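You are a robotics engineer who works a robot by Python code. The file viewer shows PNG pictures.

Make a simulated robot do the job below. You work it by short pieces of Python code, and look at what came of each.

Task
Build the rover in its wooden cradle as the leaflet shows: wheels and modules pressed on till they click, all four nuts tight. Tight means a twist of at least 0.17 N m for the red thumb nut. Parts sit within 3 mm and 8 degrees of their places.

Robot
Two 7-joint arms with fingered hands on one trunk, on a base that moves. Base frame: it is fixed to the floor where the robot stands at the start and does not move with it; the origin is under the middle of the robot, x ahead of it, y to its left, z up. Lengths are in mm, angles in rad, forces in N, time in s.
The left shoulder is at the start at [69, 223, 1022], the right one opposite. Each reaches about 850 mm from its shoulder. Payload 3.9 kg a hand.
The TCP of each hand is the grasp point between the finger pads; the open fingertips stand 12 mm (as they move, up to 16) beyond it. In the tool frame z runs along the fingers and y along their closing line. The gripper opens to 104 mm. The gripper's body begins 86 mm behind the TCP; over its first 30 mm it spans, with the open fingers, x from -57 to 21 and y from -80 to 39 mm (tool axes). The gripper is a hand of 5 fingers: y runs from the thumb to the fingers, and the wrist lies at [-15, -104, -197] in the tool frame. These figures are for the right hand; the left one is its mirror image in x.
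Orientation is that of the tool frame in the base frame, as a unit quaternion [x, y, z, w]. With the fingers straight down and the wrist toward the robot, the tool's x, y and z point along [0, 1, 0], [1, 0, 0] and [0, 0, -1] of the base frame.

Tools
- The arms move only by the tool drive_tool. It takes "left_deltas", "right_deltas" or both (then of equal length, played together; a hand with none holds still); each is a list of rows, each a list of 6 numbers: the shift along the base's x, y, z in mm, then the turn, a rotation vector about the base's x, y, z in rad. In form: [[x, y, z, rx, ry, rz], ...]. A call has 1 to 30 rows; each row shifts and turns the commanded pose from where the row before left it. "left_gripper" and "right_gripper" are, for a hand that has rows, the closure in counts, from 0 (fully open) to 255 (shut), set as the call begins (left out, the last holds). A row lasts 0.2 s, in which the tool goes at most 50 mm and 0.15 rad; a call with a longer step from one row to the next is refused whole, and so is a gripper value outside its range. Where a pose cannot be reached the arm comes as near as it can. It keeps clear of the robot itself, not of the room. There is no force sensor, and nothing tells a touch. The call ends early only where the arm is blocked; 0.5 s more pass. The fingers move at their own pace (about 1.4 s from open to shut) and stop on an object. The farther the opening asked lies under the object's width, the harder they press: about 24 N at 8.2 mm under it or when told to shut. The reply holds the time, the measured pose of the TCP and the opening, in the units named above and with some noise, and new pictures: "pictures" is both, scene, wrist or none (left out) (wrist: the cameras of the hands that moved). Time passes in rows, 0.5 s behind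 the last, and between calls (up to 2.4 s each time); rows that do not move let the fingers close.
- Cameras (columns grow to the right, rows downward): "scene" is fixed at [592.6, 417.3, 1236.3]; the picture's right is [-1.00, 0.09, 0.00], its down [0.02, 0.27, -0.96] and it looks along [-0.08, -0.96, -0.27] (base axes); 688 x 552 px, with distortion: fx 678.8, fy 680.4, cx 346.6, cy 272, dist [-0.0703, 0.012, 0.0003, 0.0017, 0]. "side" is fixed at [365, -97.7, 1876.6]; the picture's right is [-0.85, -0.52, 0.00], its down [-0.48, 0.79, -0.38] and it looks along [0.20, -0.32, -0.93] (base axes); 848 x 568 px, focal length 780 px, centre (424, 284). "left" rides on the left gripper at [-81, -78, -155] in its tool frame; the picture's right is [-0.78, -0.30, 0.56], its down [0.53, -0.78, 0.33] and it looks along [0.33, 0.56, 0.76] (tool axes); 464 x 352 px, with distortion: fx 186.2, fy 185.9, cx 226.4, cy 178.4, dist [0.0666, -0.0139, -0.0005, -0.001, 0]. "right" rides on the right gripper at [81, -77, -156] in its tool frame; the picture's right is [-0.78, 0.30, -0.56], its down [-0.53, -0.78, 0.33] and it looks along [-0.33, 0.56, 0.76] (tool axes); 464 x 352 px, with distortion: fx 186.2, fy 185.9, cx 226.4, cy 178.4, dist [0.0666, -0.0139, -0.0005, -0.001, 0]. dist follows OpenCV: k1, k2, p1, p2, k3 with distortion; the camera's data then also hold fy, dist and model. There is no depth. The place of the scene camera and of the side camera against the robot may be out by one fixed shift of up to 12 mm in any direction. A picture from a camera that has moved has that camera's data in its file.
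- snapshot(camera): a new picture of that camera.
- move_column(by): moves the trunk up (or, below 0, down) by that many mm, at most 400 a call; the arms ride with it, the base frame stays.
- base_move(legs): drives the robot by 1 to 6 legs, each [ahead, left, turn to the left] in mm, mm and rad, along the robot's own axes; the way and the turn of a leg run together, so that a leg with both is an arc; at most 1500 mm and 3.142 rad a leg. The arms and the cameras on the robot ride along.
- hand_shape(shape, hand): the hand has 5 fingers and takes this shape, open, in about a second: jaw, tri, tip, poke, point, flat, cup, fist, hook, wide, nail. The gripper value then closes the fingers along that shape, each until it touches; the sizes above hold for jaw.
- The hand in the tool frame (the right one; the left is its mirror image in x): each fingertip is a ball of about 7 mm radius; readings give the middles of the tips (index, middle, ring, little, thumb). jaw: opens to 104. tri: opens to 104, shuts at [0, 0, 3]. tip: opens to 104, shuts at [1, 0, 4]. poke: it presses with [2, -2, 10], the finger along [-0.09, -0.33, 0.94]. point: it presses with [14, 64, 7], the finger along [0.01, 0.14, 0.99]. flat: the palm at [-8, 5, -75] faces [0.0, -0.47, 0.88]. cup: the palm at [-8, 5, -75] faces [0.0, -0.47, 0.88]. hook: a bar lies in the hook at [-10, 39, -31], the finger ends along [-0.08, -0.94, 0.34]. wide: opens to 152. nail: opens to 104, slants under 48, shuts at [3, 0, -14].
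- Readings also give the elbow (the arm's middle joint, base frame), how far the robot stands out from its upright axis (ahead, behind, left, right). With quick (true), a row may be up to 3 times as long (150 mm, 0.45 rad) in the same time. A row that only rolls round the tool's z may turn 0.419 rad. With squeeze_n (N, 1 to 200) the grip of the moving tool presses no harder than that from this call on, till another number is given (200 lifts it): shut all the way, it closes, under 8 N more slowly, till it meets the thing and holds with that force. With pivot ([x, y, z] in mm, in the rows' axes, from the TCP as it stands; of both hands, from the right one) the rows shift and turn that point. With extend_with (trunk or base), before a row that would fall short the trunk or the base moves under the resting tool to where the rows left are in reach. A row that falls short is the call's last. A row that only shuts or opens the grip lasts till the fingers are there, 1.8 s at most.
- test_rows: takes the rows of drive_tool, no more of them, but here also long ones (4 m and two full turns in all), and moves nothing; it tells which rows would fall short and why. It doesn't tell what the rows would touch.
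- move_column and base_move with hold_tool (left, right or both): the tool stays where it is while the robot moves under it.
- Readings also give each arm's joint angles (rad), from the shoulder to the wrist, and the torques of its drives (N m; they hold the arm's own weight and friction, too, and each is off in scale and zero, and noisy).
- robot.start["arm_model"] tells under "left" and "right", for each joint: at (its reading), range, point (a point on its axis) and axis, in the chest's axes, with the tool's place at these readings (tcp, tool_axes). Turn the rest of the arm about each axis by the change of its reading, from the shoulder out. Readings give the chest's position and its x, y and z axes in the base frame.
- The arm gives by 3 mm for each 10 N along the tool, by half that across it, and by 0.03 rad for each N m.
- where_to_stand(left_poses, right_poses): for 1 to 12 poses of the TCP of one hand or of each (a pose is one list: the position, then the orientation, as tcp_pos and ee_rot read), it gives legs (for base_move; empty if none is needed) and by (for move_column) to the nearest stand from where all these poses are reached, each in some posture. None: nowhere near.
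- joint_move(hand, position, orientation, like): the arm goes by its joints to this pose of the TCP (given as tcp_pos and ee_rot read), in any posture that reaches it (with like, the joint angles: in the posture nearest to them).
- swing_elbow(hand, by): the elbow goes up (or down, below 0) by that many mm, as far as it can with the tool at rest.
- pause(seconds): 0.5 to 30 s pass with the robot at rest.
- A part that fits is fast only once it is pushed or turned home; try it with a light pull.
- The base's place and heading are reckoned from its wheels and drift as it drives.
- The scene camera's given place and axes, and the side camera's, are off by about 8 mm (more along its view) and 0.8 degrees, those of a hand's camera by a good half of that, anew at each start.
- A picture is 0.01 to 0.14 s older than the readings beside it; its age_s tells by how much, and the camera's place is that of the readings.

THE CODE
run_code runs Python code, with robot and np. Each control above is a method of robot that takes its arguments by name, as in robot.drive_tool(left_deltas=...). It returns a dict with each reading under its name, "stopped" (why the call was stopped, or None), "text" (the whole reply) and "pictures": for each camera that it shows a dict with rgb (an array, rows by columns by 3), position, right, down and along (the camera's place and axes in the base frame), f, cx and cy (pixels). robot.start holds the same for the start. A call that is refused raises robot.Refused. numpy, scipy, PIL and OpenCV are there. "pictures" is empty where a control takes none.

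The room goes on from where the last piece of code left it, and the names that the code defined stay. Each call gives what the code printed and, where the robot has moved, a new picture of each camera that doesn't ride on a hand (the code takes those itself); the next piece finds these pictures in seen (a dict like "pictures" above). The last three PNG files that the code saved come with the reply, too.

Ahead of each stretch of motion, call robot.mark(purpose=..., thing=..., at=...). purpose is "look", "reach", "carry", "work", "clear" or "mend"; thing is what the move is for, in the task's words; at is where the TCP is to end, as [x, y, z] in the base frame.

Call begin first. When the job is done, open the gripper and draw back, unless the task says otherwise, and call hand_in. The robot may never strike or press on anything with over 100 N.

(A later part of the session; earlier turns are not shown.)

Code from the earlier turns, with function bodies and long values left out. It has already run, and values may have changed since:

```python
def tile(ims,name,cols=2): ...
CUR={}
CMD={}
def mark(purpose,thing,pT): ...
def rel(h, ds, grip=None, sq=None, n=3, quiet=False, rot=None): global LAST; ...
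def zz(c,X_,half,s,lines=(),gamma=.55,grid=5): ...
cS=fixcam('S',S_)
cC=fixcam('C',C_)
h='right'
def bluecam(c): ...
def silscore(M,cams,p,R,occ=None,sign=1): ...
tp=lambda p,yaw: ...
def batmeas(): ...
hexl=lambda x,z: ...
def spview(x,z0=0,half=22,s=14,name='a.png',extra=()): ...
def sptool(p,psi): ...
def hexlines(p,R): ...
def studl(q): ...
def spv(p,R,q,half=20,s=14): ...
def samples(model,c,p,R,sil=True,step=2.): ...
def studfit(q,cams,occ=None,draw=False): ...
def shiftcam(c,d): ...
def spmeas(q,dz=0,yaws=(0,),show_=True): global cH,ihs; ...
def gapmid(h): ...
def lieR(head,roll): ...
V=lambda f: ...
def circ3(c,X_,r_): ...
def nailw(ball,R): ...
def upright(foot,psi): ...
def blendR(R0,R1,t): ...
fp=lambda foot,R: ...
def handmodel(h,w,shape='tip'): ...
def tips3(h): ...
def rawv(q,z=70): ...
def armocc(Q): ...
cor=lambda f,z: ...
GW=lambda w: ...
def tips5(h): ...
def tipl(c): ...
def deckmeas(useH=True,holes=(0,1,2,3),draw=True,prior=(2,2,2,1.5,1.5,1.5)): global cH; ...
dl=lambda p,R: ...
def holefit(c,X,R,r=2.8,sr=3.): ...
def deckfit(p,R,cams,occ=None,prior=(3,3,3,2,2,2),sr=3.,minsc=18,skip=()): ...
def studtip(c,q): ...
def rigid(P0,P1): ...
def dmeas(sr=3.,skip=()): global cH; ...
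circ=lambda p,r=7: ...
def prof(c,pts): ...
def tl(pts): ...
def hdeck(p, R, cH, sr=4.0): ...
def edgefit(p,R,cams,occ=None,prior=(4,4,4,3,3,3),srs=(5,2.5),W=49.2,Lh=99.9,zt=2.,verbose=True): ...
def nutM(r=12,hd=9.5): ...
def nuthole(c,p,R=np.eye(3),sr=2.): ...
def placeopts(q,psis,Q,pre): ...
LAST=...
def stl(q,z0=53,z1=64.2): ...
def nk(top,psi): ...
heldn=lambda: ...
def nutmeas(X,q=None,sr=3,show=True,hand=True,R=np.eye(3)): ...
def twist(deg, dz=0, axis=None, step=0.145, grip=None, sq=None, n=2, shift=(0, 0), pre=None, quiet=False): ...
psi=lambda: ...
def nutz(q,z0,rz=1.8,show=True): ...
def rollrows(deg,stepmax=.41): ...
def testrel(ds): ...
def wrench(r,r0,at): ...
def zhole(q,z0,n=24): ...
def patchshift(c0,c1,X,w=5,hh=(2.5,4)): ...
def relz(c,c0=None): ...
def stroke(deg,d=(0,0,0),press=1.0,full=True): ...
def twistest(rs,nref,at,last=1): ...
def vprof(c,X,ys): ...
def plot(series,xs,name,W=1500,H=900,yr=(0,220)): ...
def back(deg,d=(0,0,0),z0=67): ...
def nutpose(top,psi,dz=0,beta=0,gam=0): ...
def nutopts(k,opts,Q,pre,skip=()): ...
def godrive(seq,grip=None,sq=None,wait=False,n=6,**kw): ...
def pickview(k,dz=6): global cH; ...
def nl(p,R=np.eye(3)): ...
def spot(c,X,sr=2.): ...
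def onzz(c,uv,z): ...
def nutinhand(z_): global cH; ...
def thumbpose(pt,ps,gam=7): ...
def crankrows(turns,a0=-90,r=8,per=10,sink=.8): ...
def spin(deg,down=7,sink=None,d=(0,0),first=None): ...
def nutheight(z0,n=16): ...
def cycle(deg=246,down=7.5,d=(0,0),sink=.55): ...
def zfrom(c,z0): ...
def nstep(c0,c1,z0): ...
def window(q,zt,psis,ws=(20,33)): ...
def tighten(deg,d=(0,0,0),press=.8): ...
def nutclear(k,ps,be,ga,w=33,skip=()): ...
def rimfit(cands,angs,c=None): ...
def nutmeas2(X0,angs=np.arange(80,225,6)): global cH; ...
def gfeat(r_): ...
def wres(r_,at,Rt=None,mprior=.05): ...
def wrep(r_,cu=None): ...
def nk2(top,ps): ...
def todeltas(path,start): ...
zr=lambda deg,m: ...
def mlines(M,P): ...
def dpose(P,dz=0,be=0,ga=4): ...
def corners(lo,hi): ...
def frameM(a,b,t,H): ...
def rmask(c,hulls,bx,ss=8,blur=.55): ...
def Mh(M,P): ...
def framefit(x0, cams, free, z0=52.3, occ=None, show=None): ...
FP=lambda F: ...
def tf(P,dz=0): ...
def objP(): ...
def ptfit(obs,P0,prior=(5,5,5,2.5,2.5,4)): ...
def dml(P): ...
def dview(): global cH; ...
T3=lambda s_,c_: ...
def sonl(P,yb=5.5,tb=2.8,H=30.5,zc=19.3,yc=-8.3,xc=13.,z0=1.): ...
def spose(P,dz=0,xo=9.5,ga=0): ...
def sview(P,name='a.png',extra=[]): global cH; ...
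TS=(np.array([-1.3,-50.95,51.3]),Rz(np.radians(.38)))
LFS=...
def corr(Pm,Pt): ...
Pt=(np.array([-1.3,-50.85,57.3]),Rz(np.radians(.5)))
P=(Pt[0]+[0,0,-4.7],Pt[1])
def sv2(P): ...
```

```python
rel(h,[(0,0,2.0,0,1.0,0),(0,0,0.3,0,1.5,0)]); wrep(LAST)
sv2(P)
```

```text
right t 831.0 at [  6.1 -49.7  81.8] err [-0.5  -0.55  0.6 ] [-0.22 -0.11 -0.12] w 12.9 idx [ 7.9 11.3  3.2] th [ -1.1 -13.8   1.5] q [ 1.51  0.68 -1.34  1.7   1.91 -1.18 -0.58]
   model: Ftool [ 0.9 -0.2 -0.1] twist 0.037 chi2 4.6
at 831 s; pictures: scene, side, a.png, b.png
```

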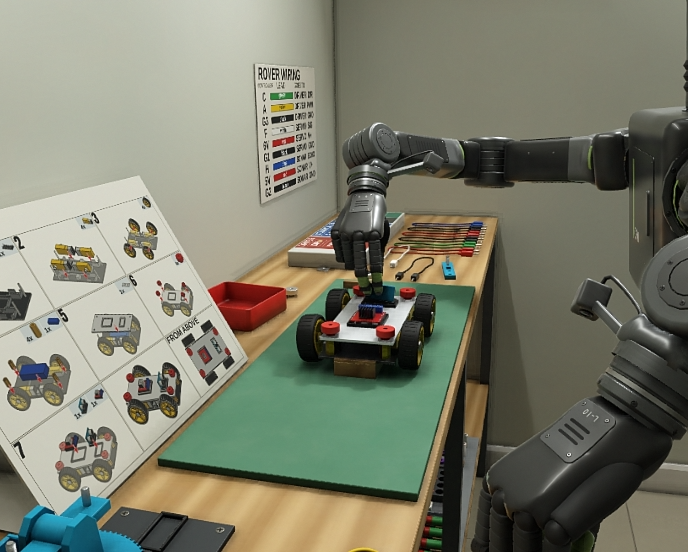

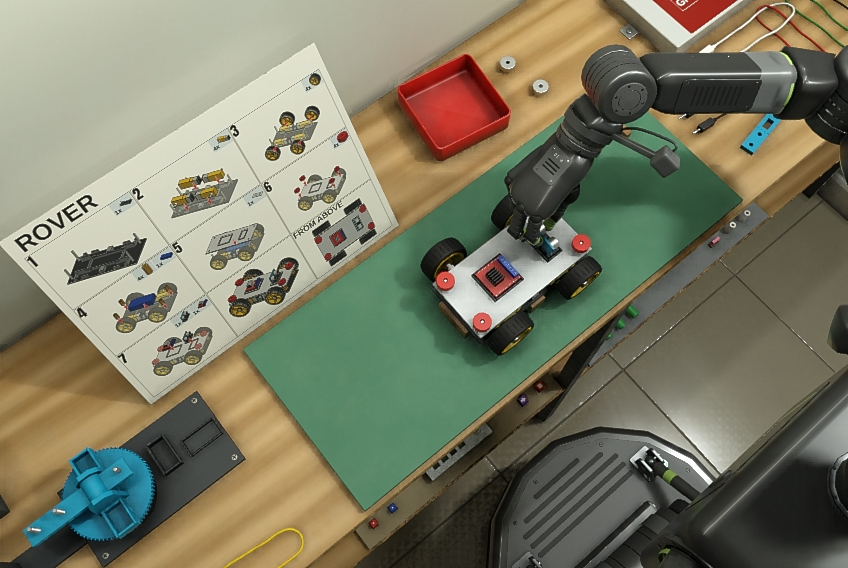

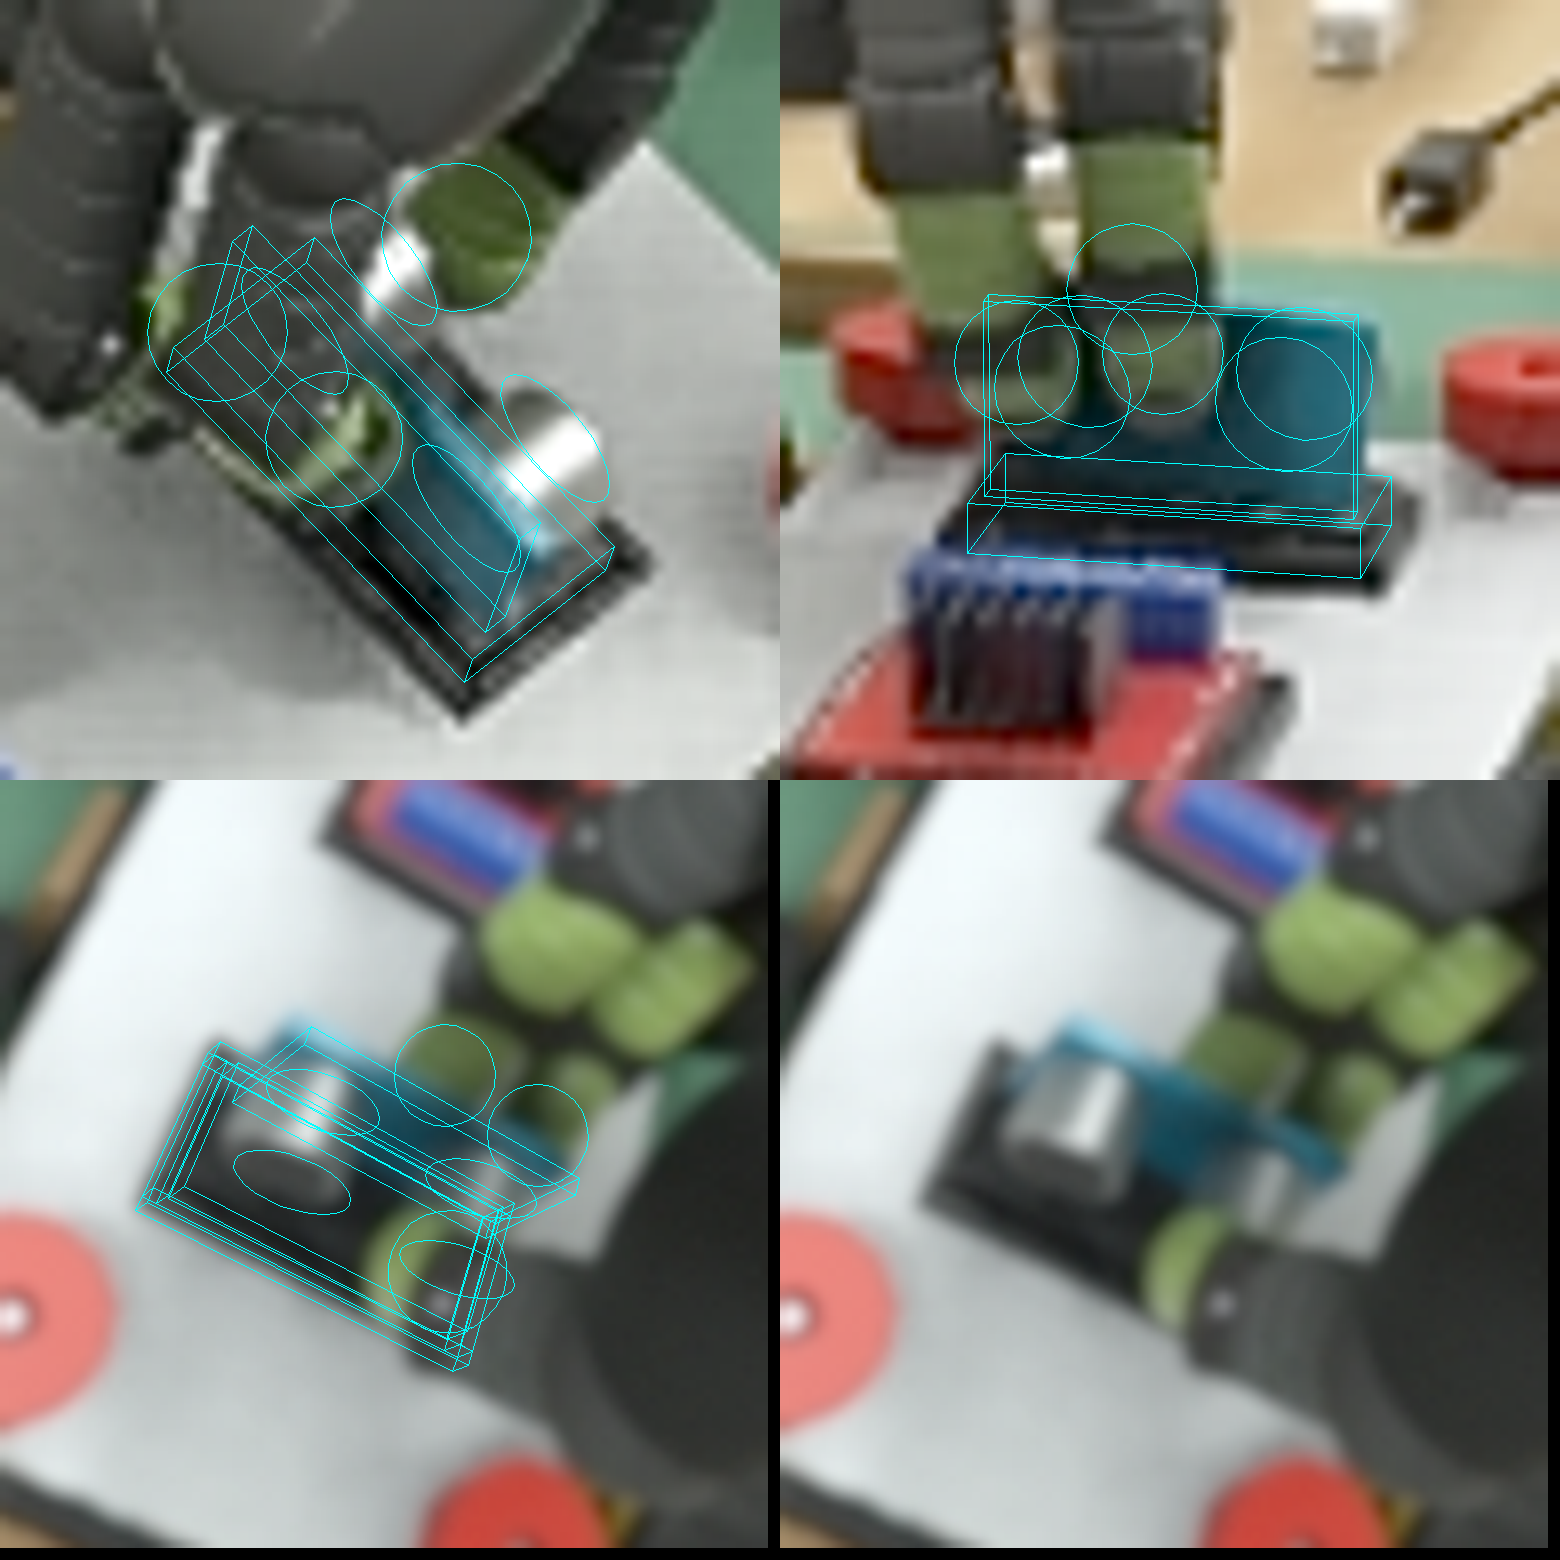

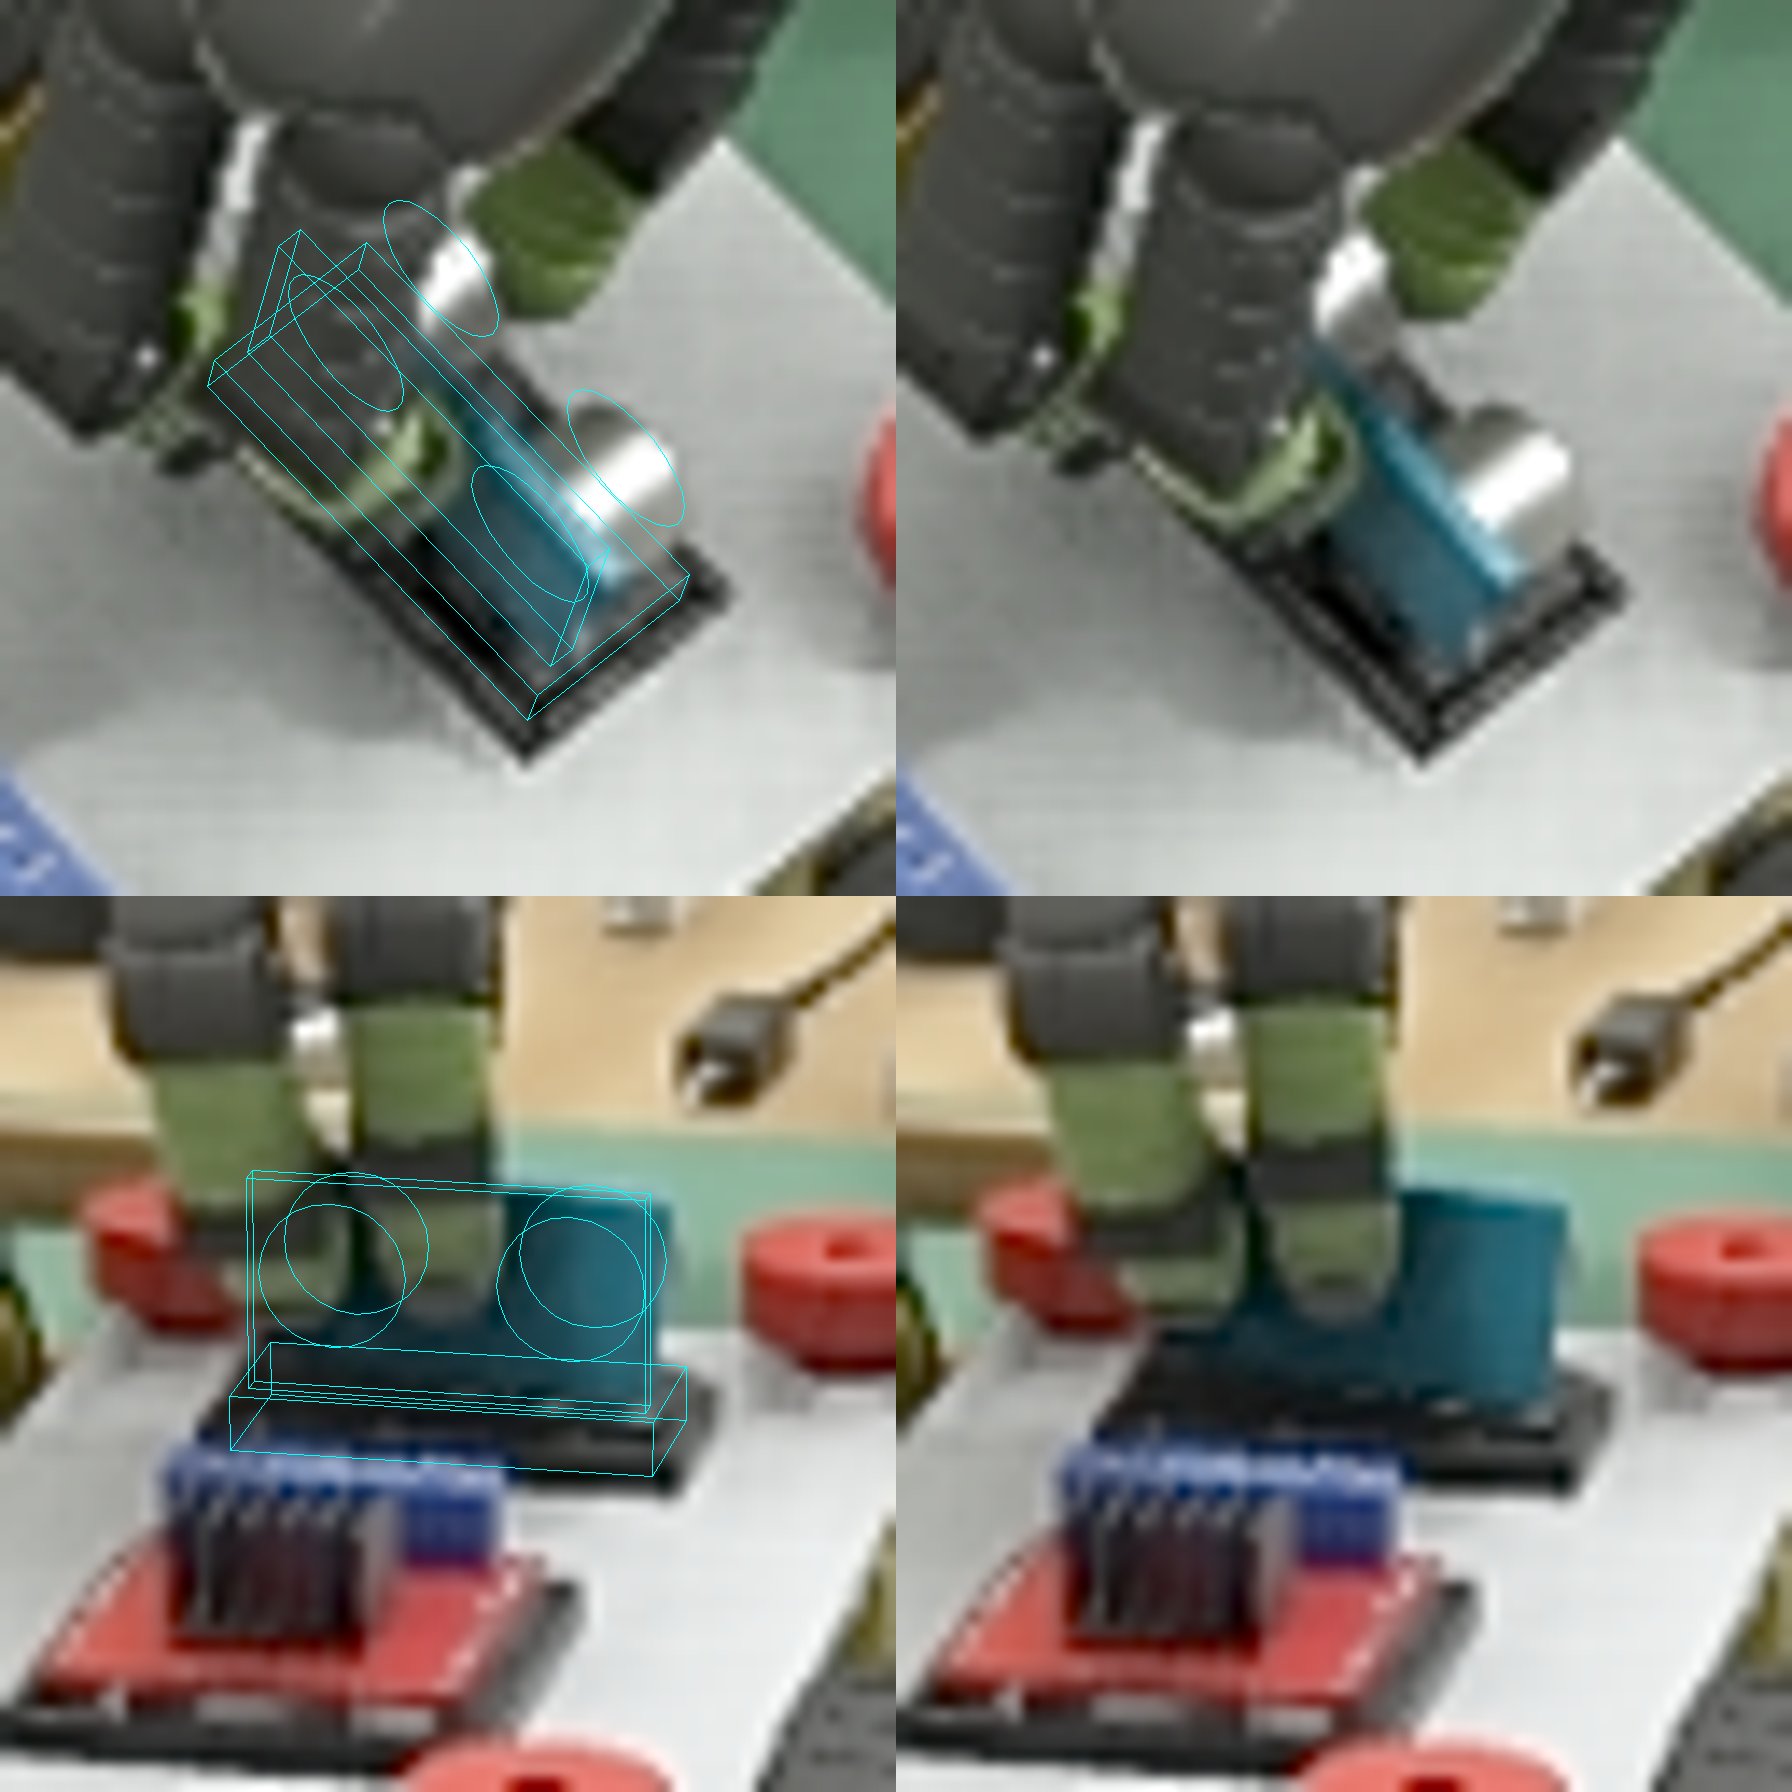

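```python
rel(h,[(0,0.1,-2.0),(0.3,0,-2.0),(0.4,0,-1.5)]); wrep(LAST)
sv2(TS)
```

```text
right t 832.0 at [  9.2 -50.2  77.5] err [ 1.9  -1.12  1.74] [-0.15 -0.14 -0.15] w 12.9 idx [ 7.9 11.3  3.2] th [ -1.1 -13.8   1.5] q [ 1.51  0.68 -1.34  1.7   1.91 -1.18 -0.59]
   model: Ftool [ 1.8 -0.2  2.1] twist -0.060 chi2 2.1
at 832 s; pictures: scene, side, a.png, b.png
```

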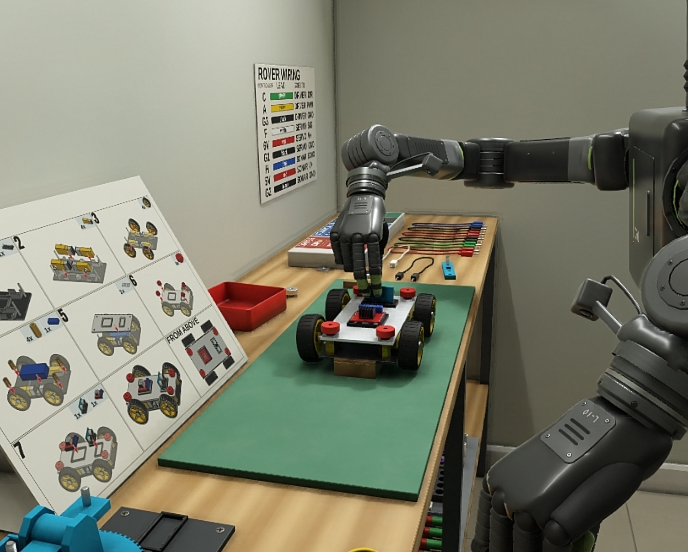

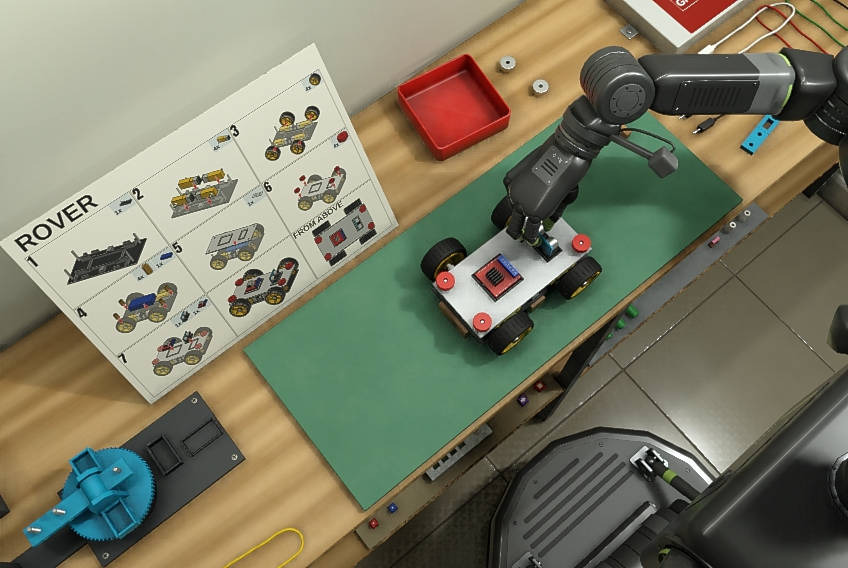

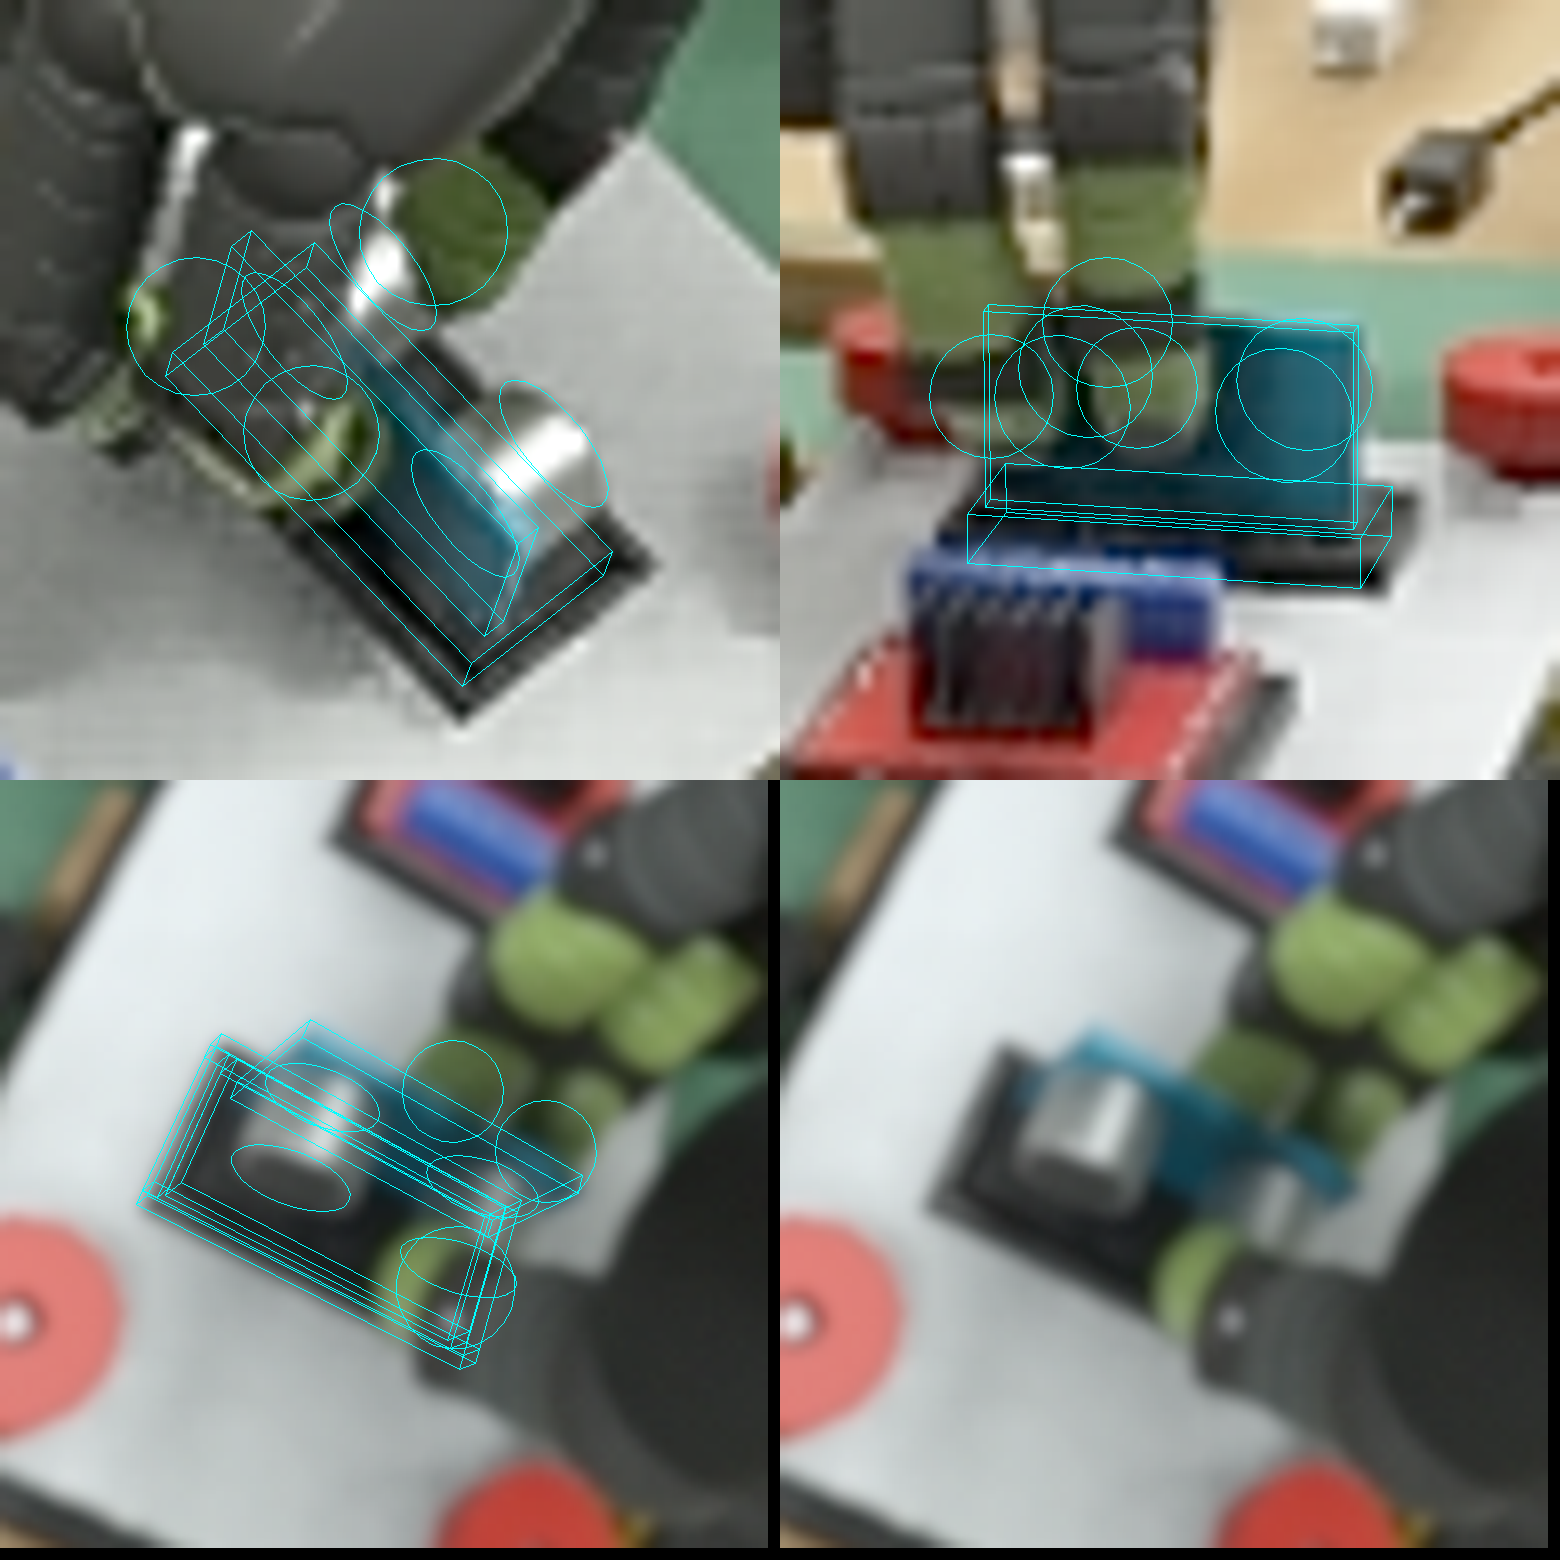

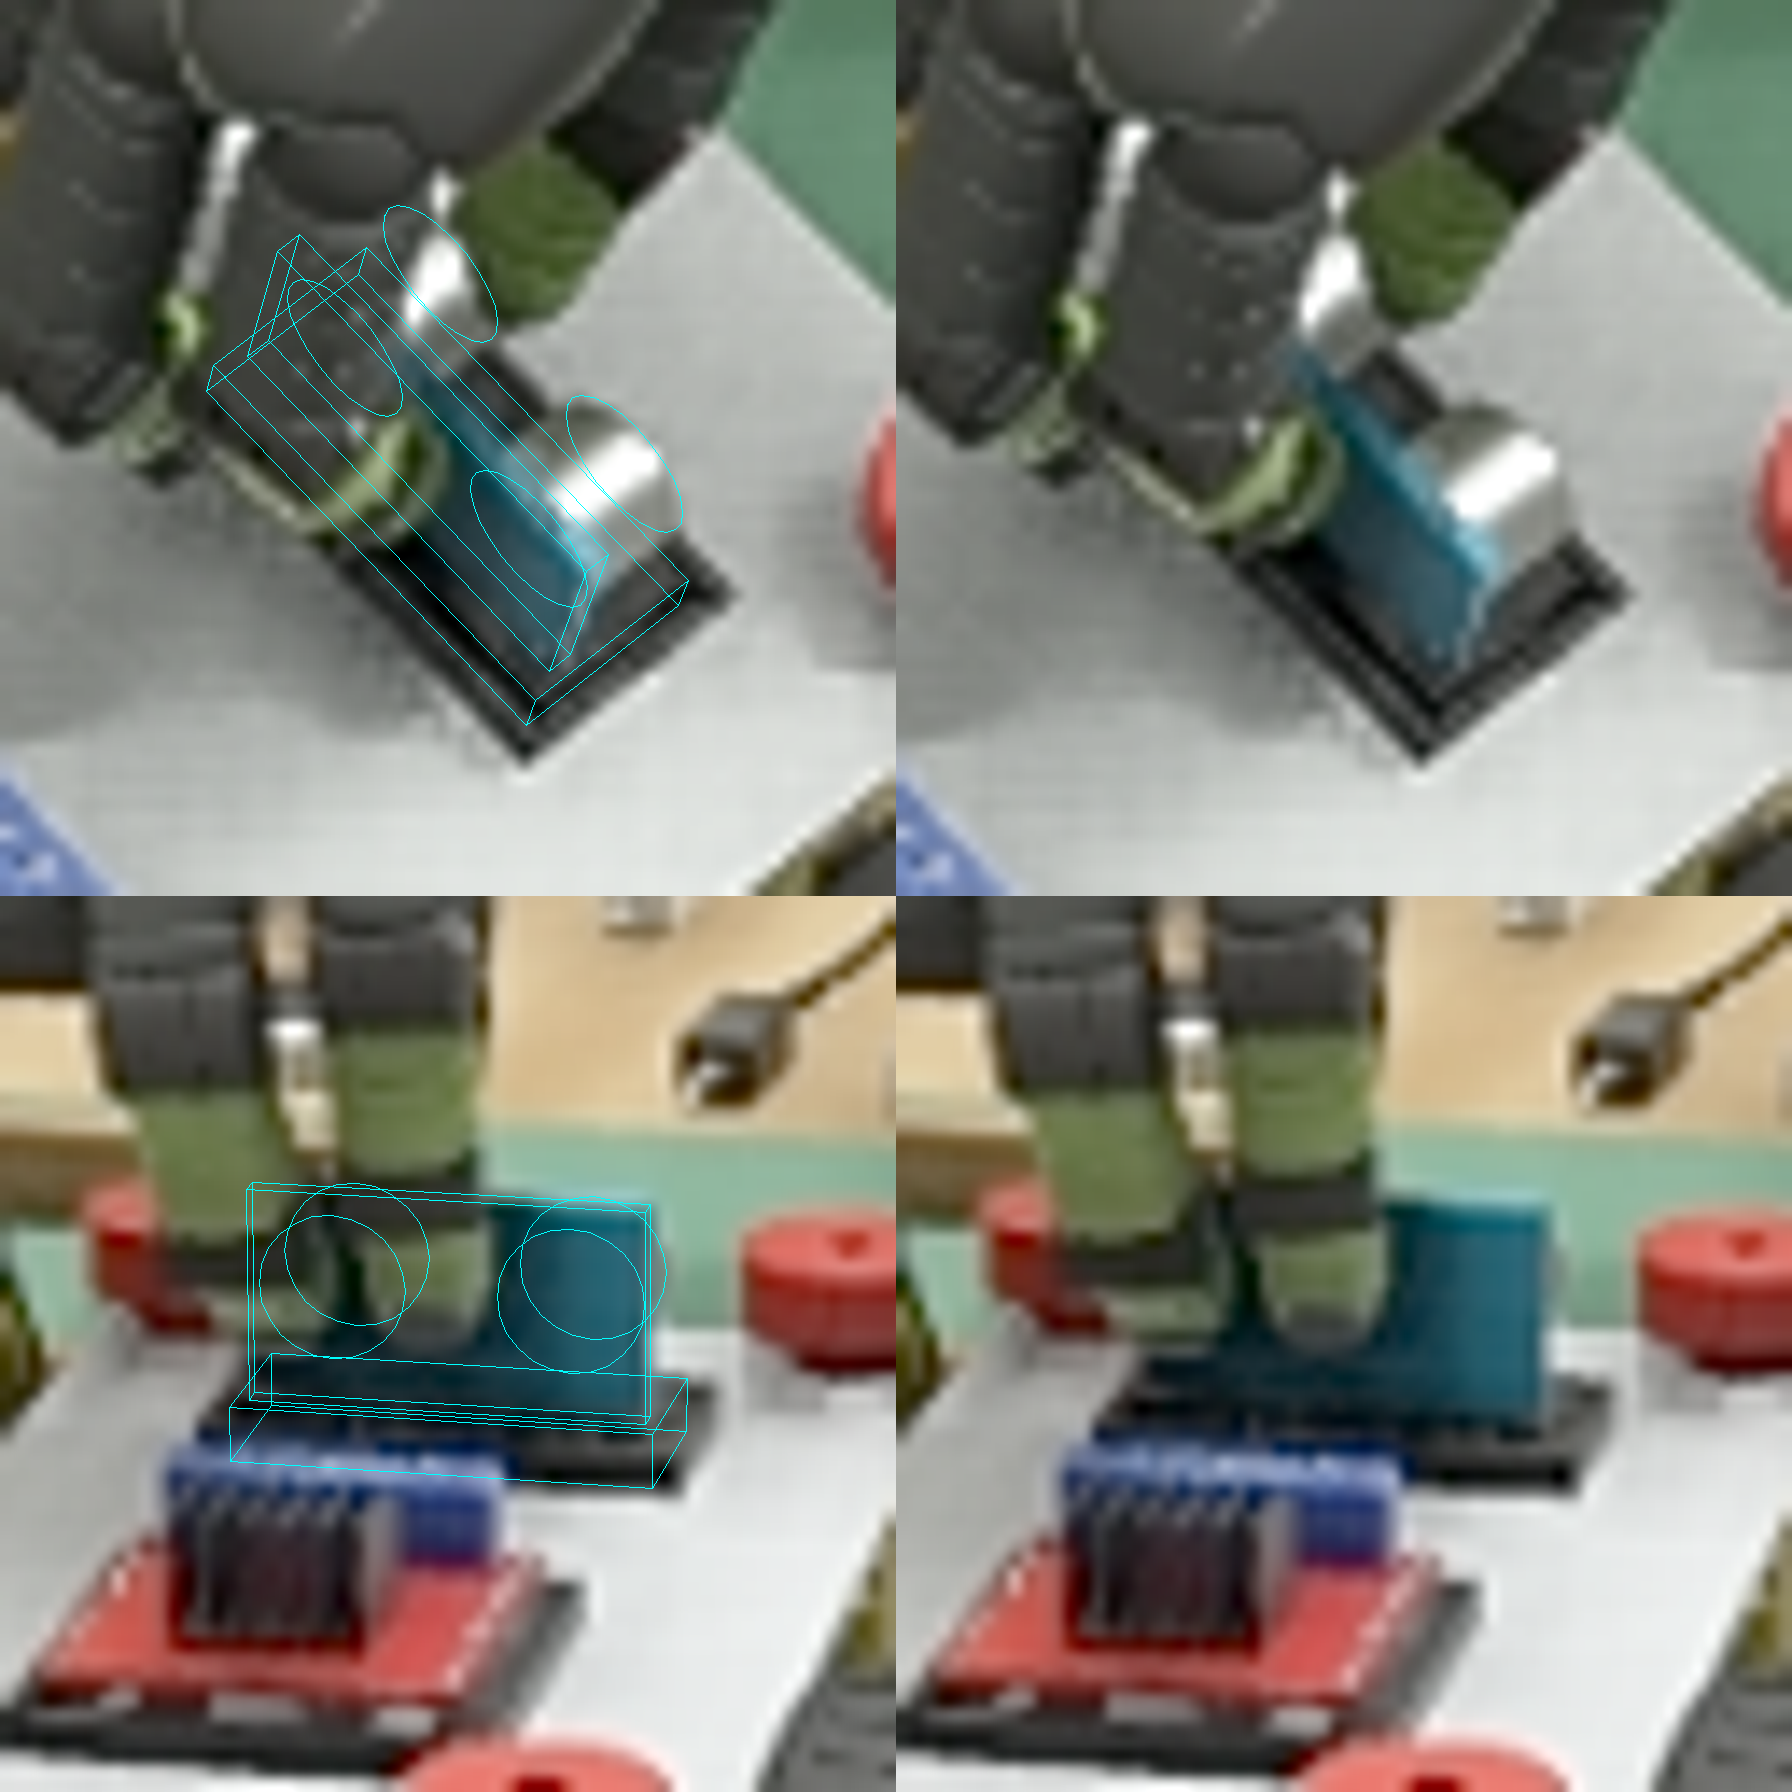

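```python
b4=(cS,cC); z0=CMD[h][0].copy()
mark('work','sonar module',CUR[h][0]+[0,0,-3])
rel(h,[(0.6,0,-2.5),(0.4,0,-3),(0,0,-3),(0,0,-3),(0,0,0)],grip=255,sq=200); wrep(LAST)
sv2(TS)
```

```text
right t 833.1 at [  9.6 -49.7  75.1] err [ 1.3  -0.63 10.92] [ 0.09 -0.41 -0.36] w 10.2 idx [9.5 9.7 2.8] th [  0.2 -13.8   2.3] q [ 1.5   0.68 -1.34  1.7   1.9  -1.17 -0.59]
   model: Ftool [ 3.7  1.3 16.8] twist -0.085 chi2 34.7
at 833 s; pictures: scene, side, a.png, b.png
```

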